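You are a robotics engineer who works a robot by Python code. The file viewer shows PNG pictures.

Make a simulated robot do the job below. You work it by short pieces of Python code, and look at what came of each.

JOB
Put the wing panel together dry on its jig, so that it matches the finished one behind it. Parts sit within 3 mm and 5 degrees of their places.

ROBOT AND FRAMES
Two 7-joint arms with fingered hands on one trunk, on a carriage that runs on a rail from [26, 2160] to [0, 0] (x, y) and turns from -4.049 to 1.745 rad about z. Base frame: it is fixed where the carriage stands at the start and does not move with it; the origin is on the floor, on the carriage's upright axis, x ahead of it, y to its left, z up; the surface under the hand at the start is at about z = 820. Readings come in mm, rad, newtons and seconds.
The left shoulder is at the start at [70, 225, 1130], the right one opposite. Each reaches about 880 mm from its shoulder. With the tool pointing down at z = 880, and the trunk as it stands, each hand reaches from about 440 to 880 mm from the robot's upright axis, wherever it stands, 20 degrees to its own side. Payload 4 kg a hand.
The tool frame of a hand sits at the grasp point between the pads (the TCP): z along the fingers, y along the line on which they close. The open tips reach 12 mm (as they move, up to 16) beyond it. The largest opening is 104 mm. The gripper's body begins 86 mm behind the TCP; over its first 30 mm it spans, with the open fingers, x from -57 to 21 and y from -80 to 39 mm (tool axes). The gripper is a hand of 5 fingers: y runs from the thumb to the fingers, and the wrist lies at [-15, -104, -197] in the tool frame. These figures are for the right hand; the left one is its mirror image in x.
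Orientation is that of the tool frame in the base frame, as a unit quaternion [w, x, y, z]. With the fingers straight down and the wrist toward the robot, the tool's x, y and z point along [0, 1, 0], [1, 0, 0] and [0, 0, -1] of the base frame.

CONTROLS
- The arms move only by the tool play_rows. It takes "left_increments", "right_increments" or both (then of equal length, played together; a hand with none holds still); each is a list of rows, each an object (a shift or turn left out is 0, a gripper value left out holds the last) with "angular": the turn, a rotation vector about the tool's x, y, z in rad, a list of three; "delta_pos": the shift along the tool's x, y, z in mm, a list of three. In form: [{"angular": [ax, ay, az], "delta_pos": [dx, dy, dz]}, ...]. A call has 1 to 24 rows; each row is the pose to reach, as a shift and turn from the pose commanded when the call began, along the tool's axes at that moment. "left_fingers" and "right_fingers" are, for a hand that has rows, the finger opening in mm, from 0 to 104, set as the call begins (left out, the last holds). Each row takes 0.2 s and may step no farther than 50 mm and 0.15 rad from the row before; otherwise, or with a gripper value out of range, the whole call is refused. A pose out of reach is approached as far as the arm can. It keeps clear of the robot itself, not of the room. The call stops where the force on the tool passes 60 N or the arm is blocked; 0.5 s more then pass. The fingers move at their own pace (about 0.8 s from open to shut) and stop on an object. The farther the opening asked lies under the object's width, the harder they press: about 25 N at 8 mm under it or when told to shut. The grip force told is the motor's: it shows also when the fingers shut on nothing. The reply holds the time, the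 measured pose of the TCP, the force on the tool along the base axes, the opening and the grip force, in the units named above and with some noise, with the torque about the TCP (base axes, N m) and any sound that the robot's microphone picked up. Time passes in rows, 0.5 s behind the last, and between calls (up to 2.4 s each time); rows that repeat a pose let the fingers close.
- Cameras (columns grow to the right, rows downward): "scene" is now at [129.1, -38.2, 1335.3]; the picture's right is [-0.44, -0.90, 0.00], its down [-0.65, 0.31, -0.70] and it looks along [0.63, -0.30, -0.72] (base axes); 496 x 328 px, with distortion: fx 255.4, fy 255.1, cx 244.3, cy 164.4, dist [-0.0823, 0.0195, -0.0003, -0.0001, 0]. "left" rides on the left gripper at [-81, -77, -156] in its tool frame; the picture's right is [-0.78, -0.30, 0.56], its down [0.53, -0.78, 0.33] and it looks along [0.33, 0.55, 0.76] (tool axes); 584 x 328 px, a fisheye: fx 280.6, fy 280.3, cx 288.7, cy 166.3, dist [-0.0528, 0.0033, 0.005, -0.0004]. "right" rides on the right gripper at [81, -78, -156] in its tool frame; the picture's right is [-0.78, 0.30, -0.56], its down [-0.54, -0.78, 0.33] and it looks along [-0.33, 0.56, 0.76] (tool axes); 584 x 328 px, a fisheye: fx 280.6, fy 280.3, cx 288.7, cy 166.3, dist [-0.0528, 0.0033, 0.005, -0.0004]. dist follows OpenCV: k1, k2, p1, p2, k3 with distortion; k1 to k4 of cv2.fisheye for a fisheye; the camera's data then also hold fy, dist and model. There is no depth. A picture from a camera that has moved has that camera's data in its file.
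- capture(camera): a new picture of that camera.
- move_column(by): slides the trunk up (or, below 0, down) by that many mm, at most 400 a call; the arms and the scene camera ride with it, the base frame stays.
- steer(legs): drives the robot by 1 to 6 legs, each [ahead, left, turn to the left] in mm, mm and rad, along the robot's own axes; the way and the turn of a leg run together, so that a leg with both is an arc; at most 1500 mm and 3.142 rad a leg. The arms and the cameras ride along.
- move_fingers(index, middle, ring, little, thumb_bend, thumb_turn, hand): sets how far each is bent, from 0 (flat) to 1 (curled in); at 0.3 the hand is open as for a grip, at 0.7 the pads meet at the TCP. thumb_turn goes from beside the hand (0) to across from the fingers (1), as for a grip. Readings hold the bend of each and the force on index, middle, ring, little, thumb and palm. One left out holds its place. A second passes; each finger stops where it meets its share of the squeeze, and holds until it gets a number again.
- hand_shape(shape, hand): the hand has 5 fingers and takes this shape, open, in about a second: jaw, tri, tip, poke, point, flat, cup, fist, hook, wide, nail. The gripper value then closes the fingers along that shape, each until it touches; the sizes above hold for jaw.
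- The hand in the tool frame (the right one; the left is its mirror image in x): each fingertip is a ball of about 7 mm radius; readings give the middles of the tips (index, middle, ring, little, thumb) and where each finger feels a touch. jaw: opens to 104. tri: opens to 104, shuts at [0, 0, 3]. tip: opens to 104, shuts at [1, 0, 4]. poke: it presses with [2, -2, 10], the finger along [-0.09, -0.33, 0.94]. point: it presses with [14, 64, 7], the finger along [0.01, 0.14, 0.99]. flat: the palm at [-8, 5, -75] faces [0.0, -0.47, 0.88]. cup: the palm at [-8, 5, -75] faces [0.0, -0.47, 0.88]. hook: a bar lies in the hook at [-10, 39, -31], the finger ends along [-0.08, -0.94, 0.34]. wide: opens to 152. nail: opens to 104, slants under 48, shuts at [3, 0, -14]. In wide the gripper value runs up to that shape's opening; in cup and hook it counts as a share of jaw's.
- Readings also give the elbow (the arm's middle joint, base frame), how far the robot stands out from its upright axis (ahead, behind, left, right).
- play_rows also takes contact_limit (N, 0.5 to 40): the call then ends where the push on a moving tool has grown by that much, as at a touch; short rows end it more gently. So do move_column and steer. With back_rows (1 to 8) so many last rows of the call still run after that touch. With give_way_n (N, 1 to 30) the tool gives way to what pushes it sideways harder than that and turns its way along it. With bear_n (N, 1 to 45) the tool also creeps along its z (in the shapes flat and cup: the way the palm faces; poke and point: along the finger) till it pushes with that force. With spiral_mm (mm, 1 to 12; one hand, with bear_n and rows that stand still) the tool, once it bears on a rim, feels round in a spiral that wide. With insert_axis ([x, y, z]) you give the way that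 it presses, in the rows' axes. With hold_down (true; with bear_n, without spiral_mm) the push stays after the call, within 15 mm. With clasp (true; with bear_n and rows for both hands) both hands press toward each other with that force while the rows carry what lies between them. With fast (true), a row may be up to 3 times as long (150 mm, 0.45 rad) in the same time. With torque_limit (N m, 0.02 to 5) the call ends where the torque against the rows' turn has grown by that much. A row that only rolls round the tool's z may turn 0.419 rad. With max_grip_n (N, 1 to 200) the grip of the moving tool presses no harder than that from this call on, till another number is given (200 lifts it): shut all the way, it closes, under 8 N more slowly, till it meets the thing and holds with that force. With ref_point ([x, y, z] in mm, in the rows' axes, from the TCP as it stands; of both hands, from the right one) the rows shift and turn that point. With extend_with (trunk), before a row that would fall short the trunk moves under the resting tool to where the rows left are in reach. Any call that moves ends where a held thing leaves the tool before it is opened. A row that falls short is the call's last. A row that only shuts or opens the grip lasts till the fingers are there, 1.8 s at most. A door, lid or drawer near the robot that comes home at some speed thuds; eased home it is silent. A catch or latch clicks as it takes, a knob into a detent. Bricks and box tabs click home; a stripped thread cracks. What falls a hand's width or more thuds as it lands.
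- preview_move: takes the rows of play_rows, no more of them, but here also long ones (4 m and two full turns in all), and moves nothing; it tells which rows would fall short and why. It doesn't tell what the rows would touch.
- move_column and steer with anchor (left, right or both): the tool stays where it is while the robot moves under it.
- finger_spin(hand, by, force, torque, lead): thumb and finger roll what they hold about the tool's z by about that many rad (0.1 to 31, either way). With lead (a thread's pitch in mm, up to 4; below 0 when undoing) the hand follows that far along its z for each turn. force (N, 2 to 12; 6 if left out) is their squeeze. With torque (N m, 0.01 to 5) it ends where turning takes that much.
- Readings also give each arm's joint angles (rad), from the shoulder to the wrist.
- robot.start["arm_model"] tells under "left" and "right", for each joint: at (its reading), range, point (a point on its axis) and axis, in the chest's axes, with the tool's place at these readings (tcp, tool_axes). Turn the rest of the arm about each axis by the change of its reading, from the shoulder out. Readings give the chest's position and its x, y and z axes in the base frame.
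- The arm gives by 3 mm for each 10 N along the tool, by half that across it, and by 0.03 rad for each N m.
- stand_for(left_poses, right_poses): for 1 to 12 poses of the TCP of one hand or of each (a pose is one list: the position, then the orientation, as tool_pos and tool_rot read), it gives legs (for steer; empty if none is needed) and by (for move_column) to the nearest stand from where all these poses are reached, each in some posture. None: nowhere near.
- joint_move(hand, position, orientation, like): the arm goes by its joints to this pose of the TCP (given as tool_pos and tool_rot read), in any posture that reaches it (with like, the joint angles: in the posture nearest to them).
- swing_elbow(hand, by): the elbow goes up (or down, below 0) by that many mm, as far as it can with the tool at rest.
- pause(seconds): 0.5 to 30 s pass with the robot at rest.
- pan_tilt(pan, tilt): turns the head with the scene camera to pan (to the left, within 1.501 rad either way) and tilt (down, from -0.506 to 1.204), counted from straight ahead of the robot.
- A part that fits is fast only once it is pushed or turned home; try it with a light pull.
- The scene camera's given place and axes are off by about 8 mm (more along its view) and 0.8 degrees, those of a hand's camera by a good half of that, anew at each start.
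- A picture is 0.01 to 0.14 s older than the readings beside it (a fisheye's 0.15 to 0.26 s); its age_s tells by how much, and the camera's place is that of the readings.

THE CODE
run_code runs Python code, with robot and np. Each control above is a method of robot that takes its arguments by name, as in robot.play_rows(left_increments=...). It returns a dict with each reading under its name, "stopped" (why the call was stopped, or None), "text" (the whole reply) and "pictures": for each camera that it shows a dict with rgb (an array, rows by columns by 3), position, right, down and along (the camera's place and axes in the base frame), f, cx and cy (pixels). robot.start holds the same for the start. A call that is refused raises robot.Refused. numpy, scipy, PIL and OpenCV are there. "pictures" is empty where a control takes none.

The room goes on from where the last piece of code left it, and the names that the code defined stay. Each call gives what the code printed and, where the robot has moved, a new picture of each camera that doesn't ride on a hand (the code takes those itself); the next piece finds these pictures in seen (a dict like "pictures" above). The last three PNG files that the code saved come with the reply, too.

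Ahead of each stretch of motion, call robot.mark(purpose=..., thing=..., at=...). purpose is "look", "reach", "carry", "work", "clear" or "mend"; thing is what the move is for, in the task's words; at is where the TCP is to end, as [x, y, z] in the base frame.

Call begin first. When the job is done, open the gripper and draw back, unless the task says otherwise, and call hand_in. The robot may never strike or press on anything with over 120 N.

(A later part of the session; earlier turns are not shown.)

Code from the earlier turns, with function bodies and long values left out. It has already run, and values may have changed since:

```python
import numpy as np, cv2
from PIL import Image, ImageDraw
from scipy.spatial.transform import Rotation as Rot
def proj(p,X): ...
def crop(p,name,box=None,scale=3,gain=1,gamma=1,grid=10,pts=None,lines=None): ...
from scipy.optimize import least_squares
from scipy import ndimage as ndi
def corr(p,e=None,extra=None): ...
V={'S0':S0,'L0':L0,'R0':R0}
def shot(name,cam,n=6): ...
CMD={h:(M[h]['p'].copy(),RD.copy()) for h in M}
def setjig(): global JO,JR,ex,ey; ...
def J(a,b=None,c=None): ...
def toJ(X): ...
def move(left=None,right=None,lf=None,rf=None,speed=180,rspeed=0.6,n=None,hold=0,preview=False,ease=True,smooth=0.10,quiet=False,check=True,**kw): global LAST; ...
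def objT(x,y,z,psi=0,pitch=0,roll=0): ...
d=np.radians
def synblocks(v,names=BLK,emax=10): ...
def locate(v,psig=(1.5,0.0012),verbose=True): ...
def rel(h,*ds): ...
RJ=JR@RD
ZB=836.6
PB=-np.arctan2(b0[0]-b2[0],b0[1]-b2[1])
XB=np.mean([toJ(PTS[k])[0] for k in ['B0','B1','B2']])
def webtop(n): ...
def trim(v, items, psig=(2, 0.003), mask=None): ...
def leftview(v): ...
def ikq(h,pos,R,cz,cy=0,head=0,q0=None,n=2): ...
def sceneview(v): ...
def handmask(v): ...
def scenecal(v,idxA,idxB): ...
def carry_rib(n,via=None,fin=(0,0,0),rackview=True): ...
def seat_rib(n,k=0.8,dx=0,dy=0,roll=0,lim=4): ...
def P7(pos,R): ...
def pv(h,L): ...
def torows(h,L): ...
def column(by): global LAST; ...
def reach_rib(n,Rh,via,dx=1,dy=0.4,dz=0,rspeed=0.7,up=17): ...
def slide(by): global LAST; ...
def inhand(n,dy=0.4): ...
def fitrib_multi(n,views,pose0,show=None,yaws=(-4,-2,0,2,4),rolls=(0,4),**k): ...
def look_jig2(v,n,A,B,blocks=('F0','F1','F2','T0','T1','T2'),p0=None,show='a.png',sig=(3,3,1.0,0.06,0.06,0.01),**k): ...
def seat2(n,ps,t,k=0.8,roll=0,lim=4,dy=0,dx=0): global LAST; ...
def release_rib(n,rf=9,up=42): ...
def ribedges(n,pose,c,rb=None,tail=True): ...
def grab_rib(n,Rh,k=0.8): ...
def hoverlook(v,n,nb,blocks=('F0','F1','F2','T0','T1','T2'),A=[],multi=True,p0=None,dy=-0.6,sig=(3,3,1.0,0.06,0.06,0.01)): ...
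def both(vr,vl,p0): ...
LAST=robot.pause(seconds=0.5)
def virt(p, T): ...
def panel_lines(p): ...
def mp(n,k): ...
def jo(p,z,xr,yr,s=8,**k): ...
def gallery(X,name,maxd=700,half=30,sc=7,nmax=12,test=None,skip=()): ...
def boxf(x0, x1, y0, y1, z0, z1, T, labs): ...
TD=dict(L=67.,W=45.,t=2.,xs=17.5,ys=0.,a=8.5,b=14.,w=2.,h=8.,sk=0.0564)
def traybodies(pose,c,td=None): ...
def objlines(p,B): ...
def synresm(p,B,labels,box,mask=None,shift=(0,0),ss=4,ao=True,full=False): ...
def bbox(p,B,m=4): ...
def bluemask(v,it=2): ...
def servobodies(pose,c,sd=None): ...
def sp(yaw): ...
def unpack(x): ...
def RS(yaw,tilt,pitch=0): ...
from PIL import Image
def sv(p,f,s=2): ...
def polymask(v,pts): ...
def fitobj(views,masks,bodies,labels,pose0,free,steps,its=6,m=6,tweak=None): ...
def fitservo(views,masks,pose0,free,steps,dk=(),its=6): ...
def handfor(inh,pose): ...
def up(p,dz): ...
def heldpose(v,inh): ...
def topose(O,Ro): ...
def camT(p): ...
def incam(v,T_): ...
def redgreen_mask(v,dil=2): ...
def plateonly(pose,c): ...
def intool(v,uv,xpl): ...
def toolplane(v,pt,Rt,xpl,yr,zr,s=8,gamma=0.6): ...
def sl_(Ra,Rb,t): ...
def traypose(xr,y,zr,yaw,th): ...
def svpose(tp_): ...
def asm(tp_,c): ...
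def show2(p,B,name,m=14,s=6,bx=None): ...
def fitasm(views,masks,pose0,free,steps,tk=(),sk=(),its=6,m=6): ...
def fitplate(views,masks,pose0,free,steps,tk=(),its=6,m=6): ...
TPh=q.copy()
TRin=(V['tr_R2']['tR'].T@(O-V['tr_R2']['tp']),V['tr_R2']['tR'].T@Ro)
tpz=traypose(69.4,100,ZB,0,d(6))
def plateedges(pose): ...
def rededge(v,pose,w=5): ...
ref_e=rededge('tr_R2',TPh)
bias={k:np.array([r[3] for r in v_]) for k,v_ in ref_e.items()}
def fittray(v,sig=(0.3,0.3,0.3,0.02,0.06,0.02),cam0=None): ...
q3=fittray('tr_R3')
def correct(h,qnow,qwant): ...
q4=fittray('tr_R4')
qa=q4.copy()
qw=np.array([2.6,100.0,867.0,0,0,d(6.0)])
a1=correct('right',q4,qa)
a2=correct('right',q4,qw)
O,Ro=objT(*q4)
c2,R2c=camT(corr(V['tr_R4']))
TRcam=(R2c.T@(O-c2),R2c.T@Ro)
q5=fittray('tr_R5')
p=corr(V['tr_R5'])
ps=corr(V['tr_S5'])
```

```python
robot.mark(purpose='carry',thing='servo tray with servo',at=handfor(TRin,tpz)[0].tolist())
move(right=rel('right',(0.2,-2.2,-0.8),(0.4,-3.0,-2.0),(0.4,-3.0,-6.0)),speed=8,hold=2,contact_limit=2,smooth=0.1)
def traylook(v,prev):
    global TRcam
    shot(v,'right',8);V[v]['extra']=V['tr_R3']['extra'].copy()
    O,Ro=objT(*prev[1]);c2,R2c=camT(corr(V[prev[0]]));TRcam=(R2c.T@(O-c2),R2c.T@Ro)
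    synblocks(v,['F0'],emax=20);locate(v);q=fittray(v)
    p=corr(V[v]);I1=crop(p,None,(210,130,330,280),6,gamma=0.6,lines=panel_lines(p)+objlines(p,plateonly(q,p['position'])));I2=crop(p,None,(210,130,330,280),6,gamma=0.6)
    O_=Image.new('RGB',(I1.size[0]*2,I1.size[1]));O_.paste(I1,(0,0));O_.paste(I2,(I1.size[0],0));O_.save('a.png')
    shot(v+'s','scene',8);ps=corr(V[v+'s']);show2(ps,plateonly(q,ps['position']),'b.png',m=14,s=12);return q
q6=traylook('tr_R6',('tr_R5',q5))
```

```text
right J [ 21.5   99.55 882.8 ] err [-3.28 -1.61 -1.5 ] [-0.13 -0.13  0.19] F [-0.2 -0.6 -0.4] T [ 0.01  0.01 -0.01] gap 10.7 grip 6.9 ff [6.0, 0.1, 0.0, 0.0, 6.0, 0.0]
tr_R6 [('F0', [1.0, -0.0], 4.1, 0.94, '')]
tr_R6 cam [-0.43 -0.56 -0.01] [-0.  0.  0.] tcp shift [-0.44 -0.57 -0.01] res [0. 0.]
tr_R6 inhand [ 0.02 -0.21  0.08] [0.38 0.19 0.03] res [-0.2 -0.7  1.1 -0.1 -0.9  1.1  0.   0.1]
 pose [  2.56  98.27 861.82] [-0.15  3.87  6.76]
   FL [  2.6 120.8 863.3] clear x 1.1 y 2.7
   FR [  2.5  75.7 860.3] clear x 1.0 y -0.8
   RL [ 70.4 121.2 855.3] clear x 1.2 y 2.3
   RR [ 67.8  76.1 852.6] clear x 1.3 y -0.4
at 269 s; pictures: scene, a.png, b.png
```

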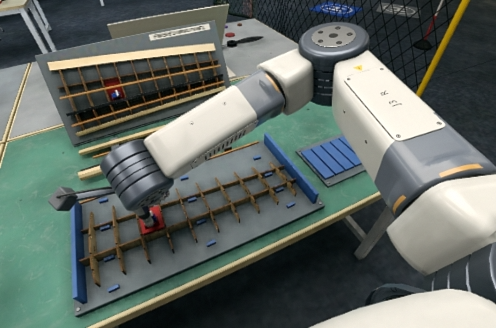

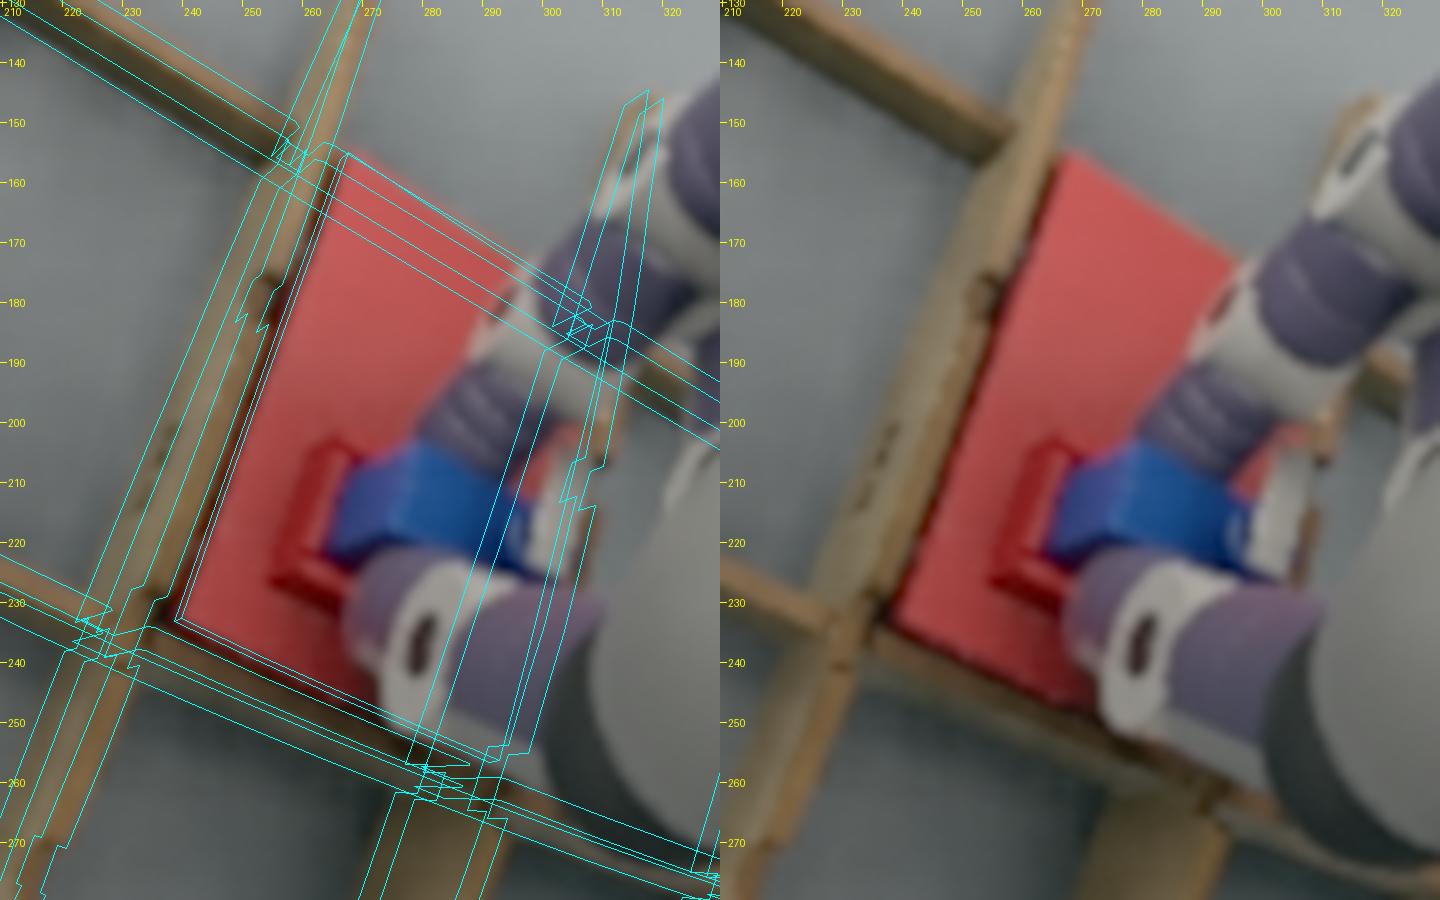

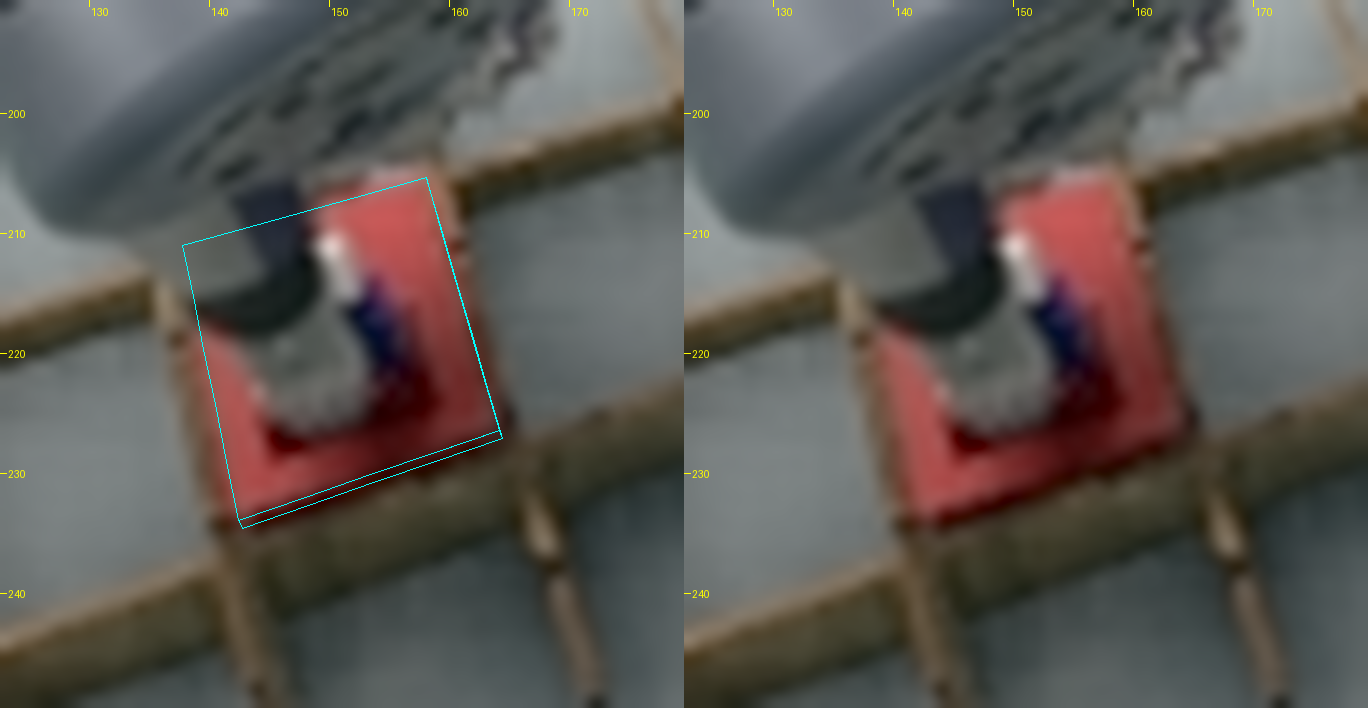

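```python
qa=q6.copy();qa[2]-=6;qa[1]+=0.4;qa[4]=d(3.0)
qb=q6.copy();qb[2]-=15;qb[1]+=1.0;qb[4]=d(0.5);qb[5]=d(6.3)
qc=qb.copy();qc[2]-=5.5
move(right=[correct('right',q6,x_) for x_ in (qa,qb,qc)],speed=12,rspeed=0.15,hold=1,contact_limit=2.0,smooth=0.1)
q7=traylook('tr_R7',('tr_R6',q6))
```

```text
right J [ 21.34 104.25 861.7 ] err [-3.27  0.77 -2.07] [ 0.07 -0.18  0.36] F [-0.7 -0.2 -0.2] T [-0.01 -0.03 -0.01] gap 10.7 grip 7.0 ff [6.0, 0.0, 0.0, 0.0, 6.3, 0.0]
tr_R7 [('F0', [2.4, -0.4], 4.2, 0.94, '')]
tr_R7 cam [-1.02  0.13  0.21] [0.   0.01 0.  ] tcp shift [-1.04  0.14  0.2 ] res [-0.  0.]
tr_R7 inhand [-1.29 -6.29  0.13] [ 0.71 -0.74 -1.95] res [ 0.3 -1.5 -1.1  3.3 -0.   1.2  0.8 -0.2]
 pose [  2.24  93.61 840.59] [0.63 0.1  4.35]
   FL [  2.  116.2 840.6] clear x 0.5 y 7.3
   FR [  2.5  71.  840.6] clear x 1.0 y -5.5
   RL [ 70.1 117.  835.5] clear x 1.3 y 6.5
   RR [ 68.   71.7 835.6] clear x 0.8 y -4.8
at 272 s; pictures: scene, a.png, b.png
```

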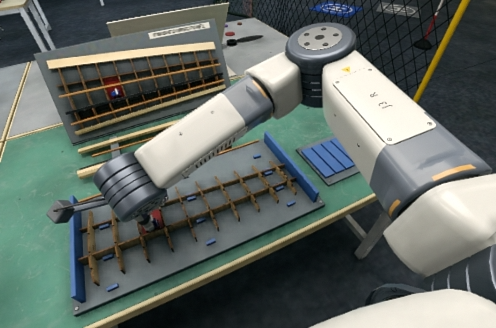

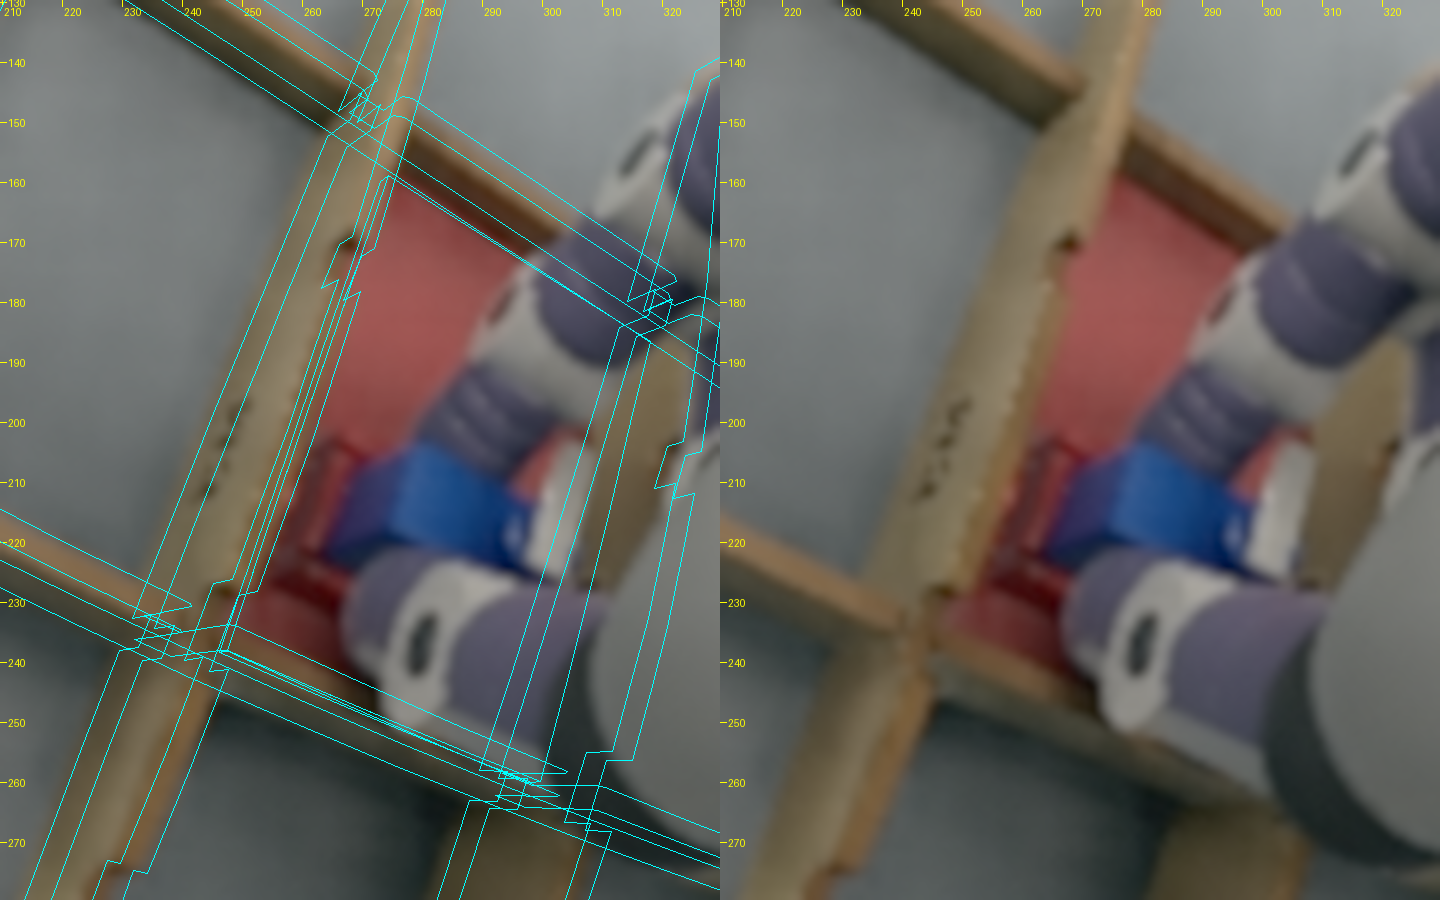

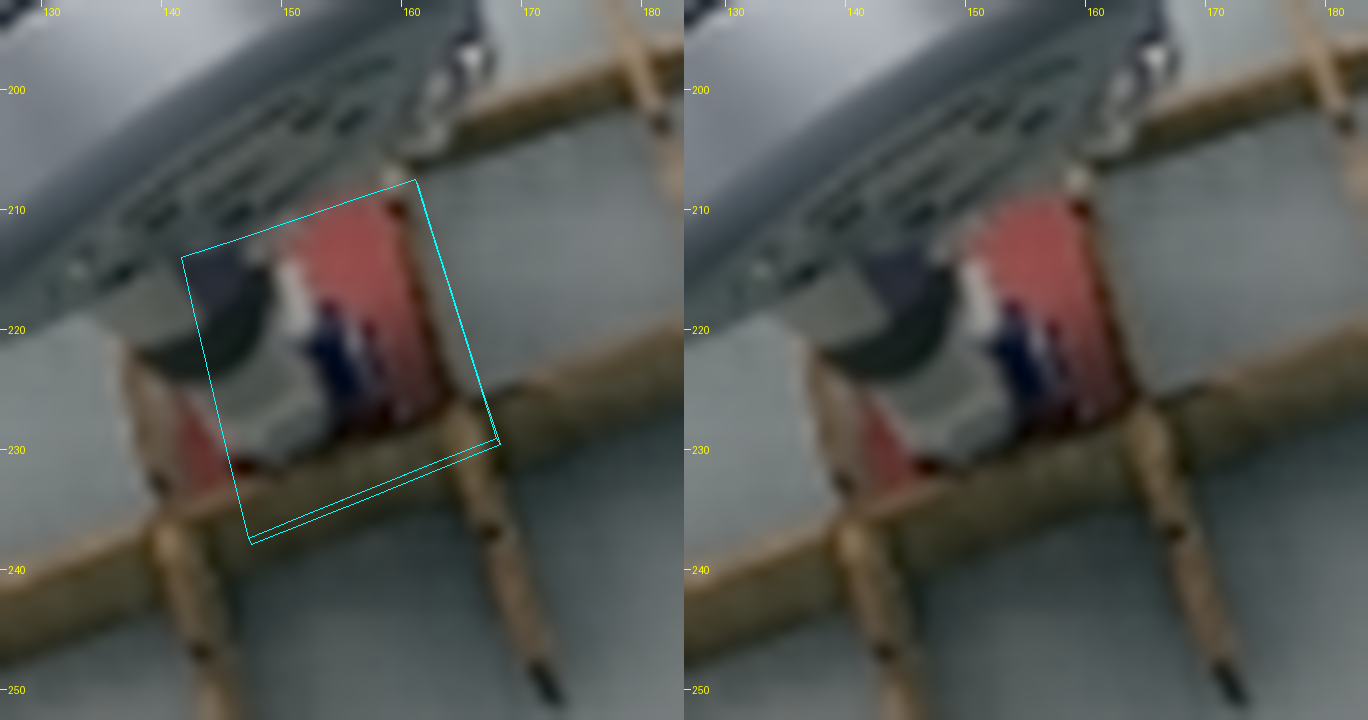

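```python
robot.mark(purpose='clear',thing='servo tray with servo',at=(CMD['right'][0]+[0,0,60]).tolist())
move(right=rel('right',(1.2,0,1.2)),rf=12.5,n=2)
print(LAST['right_fingertips'])
shot('tr_R8','right',4);crop(V['tr_R8'],'c.png',(210,130,330,280),6,gamma=0.6)
```

```text
right J [ 22.66 102.57 863.5 ] err [-3.15 -0.91 -1.47] [ 0.07 -0.18  0.36] F [-1.1 -0.3 -0.1] T [-0.02 -0.03  0.  ] gap 12.0 grip 0.0 ff [0.2, 0.1, 0.0, 0.0, 0.7, 0.1]
[[0.9, 12.0, 3.7], [-7.7, -3.3, -58.6], [-24.8, -5.4, -65.5], [-37.1, -4.6, -70.7], [-0.4, -13.4, 3.2]]
at 272 s; pictures: scene, c.png
```

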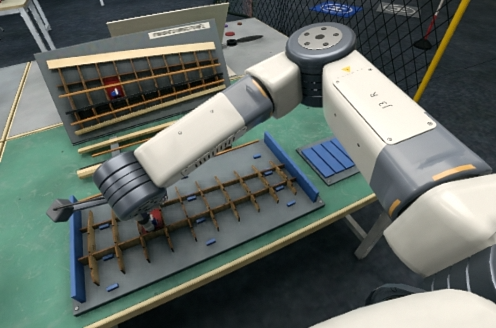

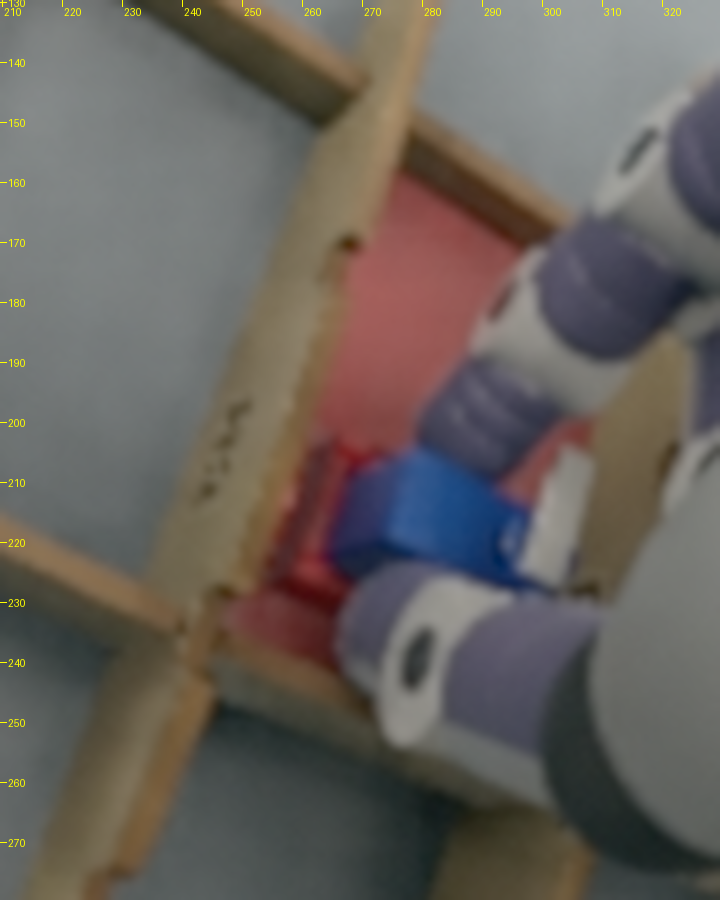

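```python
def near(X,maxd=420,cam=None):
    out=[]
    for v in V:
        if v.startswith('ref_'): continue
        try: p=corr(V[v])
        except Exception: continue
        dd_=X-p['position'];uv=proj(p,X);H,W=p['rgb'].shape[:2]
        if 6<uv[0]<W-6 and 6<uv[1]<H-6 and dd_@p['along']>0 and (p['cam']=='scene' or np.hypot(uv[0]-p['cx'],uv[1]-p['cy'])<280) and np.linalg.norm(dd_)<maxd: out.append((int(np.linalg.norm(dd_)),v,toJ(p['position']).round(0).tolist(),uv.round(0).tolist()))
    return sorted(out)
for X in (J(260,250,845),J(260,-250,845),J(260,150,845),J(260,-150,845)):
    print(toJ(X));[print('  ',a) for a in near(X)[:10]]
```

```text
[260. 250. 845.]
   (267, 'L6', [138.0, 76.0, 1007.0], [201.0, 220.0])
   (277, 'L12', [162.0, 40.0, 998.0], [177.0, 257.0])
   (281, 'L5', [136.0, 75.0, 1027.0], [215.0, 223.0])
   (288, 'L11', [160.0, 39.0, 1016.0], [190.0, 258.0])
   (321, 'L3', [116.0, 80.0, 1076.0], [248.0, 213.0])
   (356, 'L30', [-22.0, 324.0, 1050.0], [360.0, 10.0])
   (356, 'L32', [-23.0, 323.0, 1050.0], [359.0, 10.0])
   (357, 'L31', [-23.0, 323.0, 1050.0], [359.0, 10.0])
   (357, 'L33', [-24.0, 322.0, 1050.0], [358.0, 10.0])
   (357, 'c3_L', [-23.0, 323.0, 1050.0], [359.0, 10.0])
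[ 260. -250.  845.]
   (243, 'sv_R5', [135.0, -368.0, 1017.0], [188.0, 138.0])
   (248, 'sv_R4', [134.0, -368.0, 1025.0], [192.0, 143.0])
   (257, 'sv_R3', [135.0, -366.0, 1039.0], [194.0, 155.0])
   (286, 'R12', [159.0, -35.0, 1005.0], [397.0, 255.0])
   (296, 'R11', [158.0, -35.0, 1023.0], [384.0, 257.0])
   (308, 'R6', [132.0, -20.0, 1007.0], [406.0, 238.0])
   (316, 'R33', [69.0, -115.0, 1059.0], [68.0, 99.0])
   (318, 'R5', [135.0, -20.0, 1026.0], [392.0, 243.0])
   (340, 'Rs8b', [69.0, -21.0, 1009.0], [124.0, 21.0])
   (342, 'Rs8', [68.0, -21.0, 1012.0], [124.0, 22.0])
[260. 150. 845.]
   (212, 'L12', [162.0, 40.0, 998.0], [250.0, 211.0])
   (215, 'L6', [138.0, 76.0, 1007.0], [283.0, 163.0])
   (226, 'L11', [160.0, 39.0, 1016.0], [262.0, 214.0])
   (232, 'L5', [136.0, 75.0, 1027.0], [295.0, 170.0])
   (278, 'R5', [135.0, -20.0, 1026.0], [64.0, 20.0])
   (281, 'L3', [116.0, 80.0, 1076.0], [320.0, 167.0])
   (322, 'L14', [-2.0, 43.0, 999.0], [213.0, 92.0])
   (329, 'L13', [-4.0, 43.0, 1010.0], [219.0, 96.0])
   (333, 'L2', [88.0, 90.0, 1124.0], [338.0, 157.0])
   (346, 'tr_R7', [-35.0, 179.0, 1025.0], [307.0, 14.0])
[ 260. -150.  845.]
   (221, 'R12', [159.0, -35.0, 1005.0], [326.0, 211.0])
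   (234, 'R11', [158.0, -35.0, 1023.0], [313.0, 215.0])
   (243, 'R6', [132.0, -20.0, 1007.0], [345.0, 194.0])
   (256, 'R5', [135.0, -20.0, 1026.0], [329.0, 202.0])
   (283, 'Rs8b', [69.0, -21.0, 1009.0], [58.0, 63.0])
   (285, 'Rs8', [68.0, -21.0, 1012.0], [59.0, 65.0])
   (291, 'Rj8', [74.0, -36.0, 1039.0], [46.0, 96.0])
   (293, 'Rj8b', [68.0, -24.0, 1028.0], [58.0, 79.0])
   (304, 'sv_R5', [135.0, -368.0, 1017.0], [111.0, 122.0])
   (308, 'R3', [91.0, -45.0, 1081.0], [289.0, 171.0])
at 272 s; pictures: none, as the robot has not moved
```

```python
def tile(Is,name,cols=2):
    w=max(i.size[0] for i in Is);h=max(i.size[1] for i in Is);rows=(len(Is)+cols-1)//cols
    O_=Image.new('RGB',(w*cols,h*rows))
    for k,i in enumerate(Is): O_.paste(i,((k%cols)*w,(k//cols)*h))
    O_.save(name)
crop(V['sv_R5'],'a.png',(100,40,260,180),8,gamma=0.7)
crop(V['L6'],'b.png',(170,80,380,260),6,gamma=0.7)
crop(V['c3_L'],'c.png',(330,0,480,50),9,gamma=0.7)
```

```text
at 272 s; pictures: a.png, b.png, c.png
```

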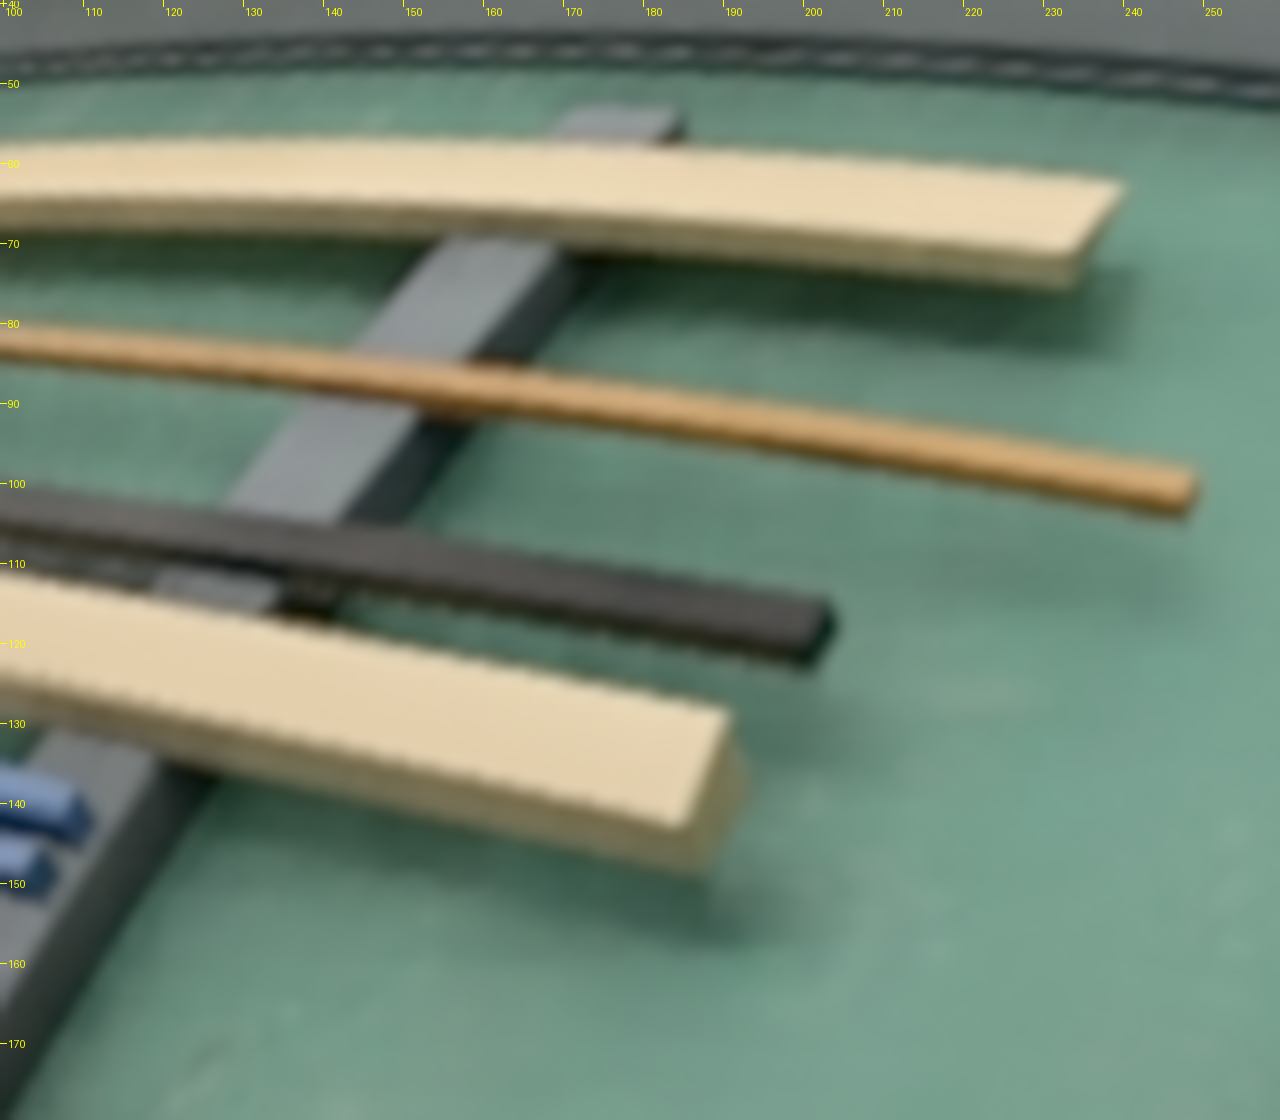

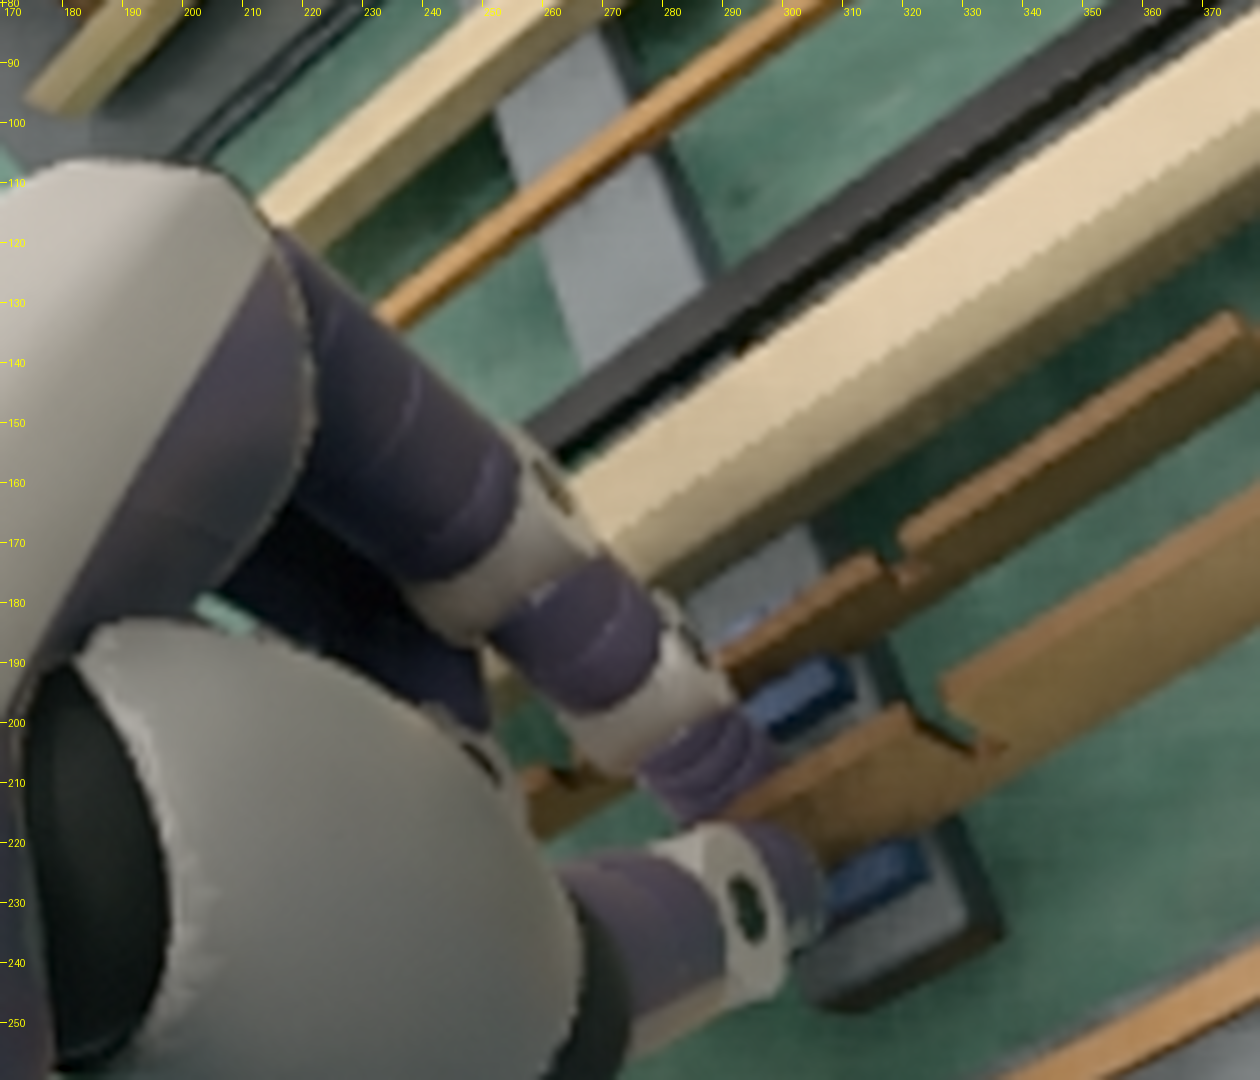

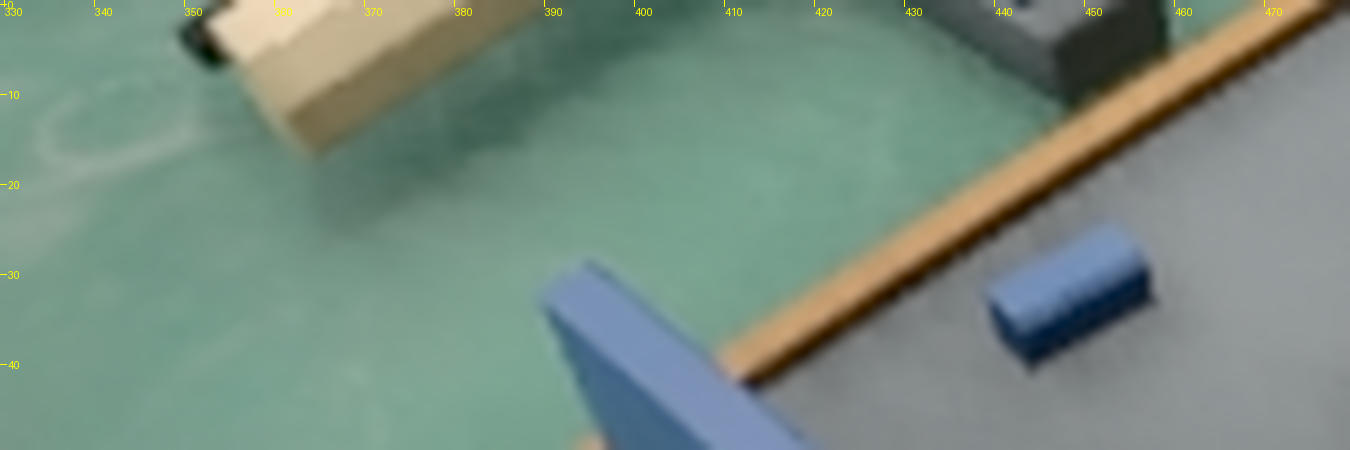

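```python
def endview(v,y,xr,zr,s=12,gamma=0.7,p=None):
    p=p or corr(V[v]);xs_=np.arange(xr[0],xr[1],1/s);zs_=np.arange(zr[1],zr[0],-1/s);XX,ZZ=np.meshgrid(xs_,zs_)
    X=np.stack([XX,np.full_like(XX,y),ZZ],-1).reshape(-1,3);X=J(0,0,0)+X@JR.T
    uv=proj(p,X).reshape(*XX.shape,2).astype(np.float32)
    I=cv2.remap(np.asarray(p['rgb'],np.float32),uv[...,0],uv[...,1],cv2.INTER_CUBIC);I=255*(np.clip(I,0,255)/255)**gamma
    I=Image.fromarray(I.astype('uint8'));D=ImageDraw.Draw(I)
    for x in range(int(np.ceil(xr[0]/5))*5,int(xr[1]),5):
        for z in range(int(np.ceil(zr[0]/5))*5,int(zr[1]),5):
            u,w=(x-xr[0])*s,(zr[1]-z)*s;D.line([(u-2,w),(u+2,w)],fill=(255,0,255));D.line([(u,w-2),(u,w+2)],fill=(255,0,255))
        if x%10==0: D.text(((x-xr[0])*s-8,2),str(x),fill=(255,255,0))
    for z in range(int(np.ceil(zr[0]/5))*5,int(zr[1]),5): D.text((2,(zr[1]-z)*s-5),str(z),fill=(255,255,0))
    return I
print(J(0,0,0),J(1,0,5))
tile([endview(v,-249.5,(240,395),(820,865),9) for v in ('sv_R5','sv_R3')]+[endview('c3_L',249.5,(240,395),(820,865),9)],'a.png',1)
for v in ['sv_R0','sv_R1','sv_R2','tr_R0','tr_R1']: print(v,toJ(V[v]['position']).round(0),proj(corr(V[v]),J(370,-250,840)),proj(corr(V[v]),J(260,-250,840)))
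```

```text
[439.42 -74.74   0.  ] [440.42 -74.76   5.  ]
sv_R0 [ 350. -272. 1053.] [244.29 337.31] [351.3  424.96]
sv_R1 [ 351. -272. 1015.] [235.52 338.56] [364.54 441.24]
sv_R2 [ 352. -274. 1015.] [233.92 340.59] [362.68 443.03]
tr_R0 [ 299. -273. 1016.] [ 14.54 238.21] [164.85 327.53]
tr_R1 [ 310. -282. 1001.] [ 15.44 276.09] [191.85 342.03]
at 272 s; pictures: a.png
```

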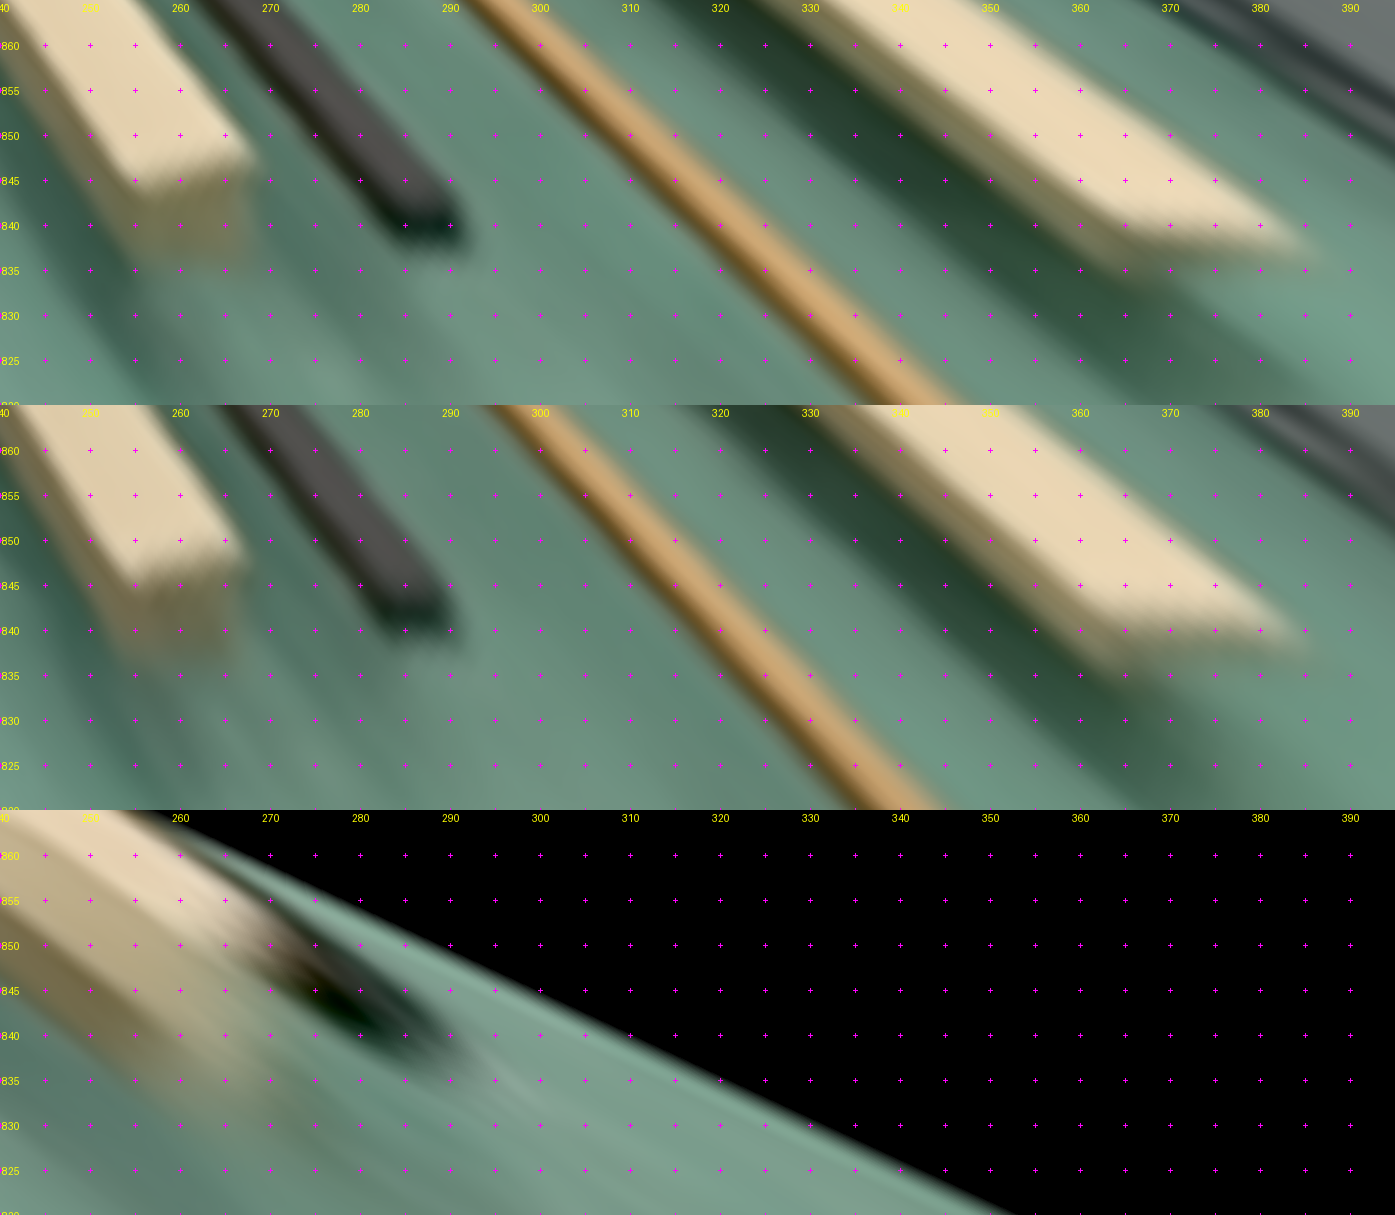

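```python
for s_ in (9,-9): print(s_,np.round(JR.T@RS(0,0,s_),2).T.tolist())
RL9=RS(0,0,9) if (RS(0,0,9)[2,1]>0) else RS(0,0,-9)
GY=114
def tcp_for(ballmid,R_): return ballmid-R_@np.array([0,-0.3,3.3])
gL=tcp_for(J(260.0,GY,ZB+9.0),RL9);gR=tcp_for(J(260.3,-GY,ZB+9.0),RL9);print(toJ(gL),toJ(gR))
pR_=rel('right',(-0.3,1.0,3),(-0.3,2.5,10),(0,3,50))+[(J(200,-90,915),RL9),(gR+[0,0,50],RL9),(gR+[0,0,26],RL9)]
pL_=[(J(50,400,902),RJ),(J(52,398,906),RJ),(J(70,375,925),RJ),(J(215,165,920),RL9),(gL+[0,0,50],RL9),(gL+[0,0,26],RL9)]
r=move(left=pL_,right=pR_,preview=True,speed=200)
print(r['text'] if isinstance(r,dict) else r)
r=robot.preview_move(left_increments=torows('left',pL_+[(gL,RL9)]),right_increments=torows('right',pR_+[(gR,RL9)]));print(r['text'])
```

```text
9 [[0.0, 1.0, 0.0], [0.99, -0.0, -0.16], [-0.16, 0.0, -0.99]]
-9 [[0.0, 1.0, 0.0], [0.99, -0.0, 0.16], [0.16, -0.0, -0.99]]
[259.78 114.   848.91] [ 260.08 -114.    848.91]
every row is in reach
left fingertips at the last pose, as now bent (base frame): [[712.0, 35.0, 875.0], [688.0, 45.0, 922.0], [684.0, 61.0, 930.0], [681.0, 72.0, 936.0], [687.0, 36.0, 872.0]]
right fingertips at the last pose, as now bent (base frame): [[709.0, -192.0, 872.0], [684.0, -201.0, 931.0], [681.0, -218.0, 939.0], [680.0, -230.0, 944.0], [684.0, -193.0, 869.0]]
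every row is in reach
left fingertips at the last pose, as now bent (base frame): [[712.0, 35.0, 875.0], [688.0, 45.0, 922.0], [684.0, 61.0, 930.0], [681.0, 72.0, 936.0], [687.0, 36.0, 872.0]]
right fingertips at the last pose, as now bent (base frame): [[709.0, -192.0, 872.0], [684.0, -201.0, 931.0], [681.0, -218.0, 939.0], [680.0, -230.0, 944.0], [684.0, -193.0, 869.0]]
every row is in reach
left fingertips at the last pose, as now bent (base frame): [[712.0, 35.0, 849.0], [688.0, 45.0, 896.0], [684.0, 61.0, 904.0], [681.0, 72.0, 910.0], [687.0, 36.0, 846.0]]
right fingertips at the last pose, as now bent (base frame): [[709.0, -192.0, 846.0], [684.0, -201.0, 905.0], [681.0, -218.0, 913.0], [680.0, -230.0, 918.0], [684.0, -193.0, 843.0]]
at 272 s; pictures: scene
```

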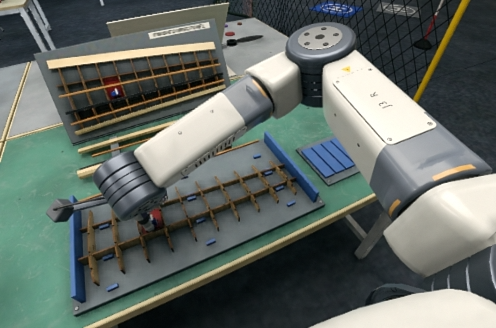

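```python
robot.mark(purpose='clear',thing='servo tray with servo',at=(CMD['right'][0]+[0,0,50]).tolist())
move(right=rel('right',(-0.4,1.0,3),(-0.4,2.5,10),(0,3,50)),rf=16,speed=70,smooth=0.1)
shot('tr_R9','right',6);shot('tr_S9','scene',8)
synblocks('tr_R9',['F0'],emax=20);locate('tr_R9')
qf=np.array([2.4,100,ZB,0,0,0]);p=corr(V['tr_R9'])
show2(p,asm(qf,p['position']),'a.png',m=20,s=7)
p=corr(V['tr_S9']);show2(p,asm(qf,p['position'])[-3:],'b.png',m=22,s=12)
```

```text
right J [ 23.12 105.08 912.7 ] err [-2.68 -1.4  -2.27] [ 0.07 -0.18  0.36] F [-0.3  0.7  0.3] T [ 0.   -0.04 -0.01] gap 17.6 grip 0.0 ff [0.0, 0.1, 0.1, 0.1, 0.0, 0.0]
tr_R9 [('F0', [-0.7, -1.8], 3.9, 0.91, '')]
tr_R9 cam [-1.08 -1.    0.09] [-0.01  0.01  0.  ] tcp shift [-1.11 -1.02  0.09] res [0. 0.]
at 274 s; pictures: scene, a.png, b.png
```

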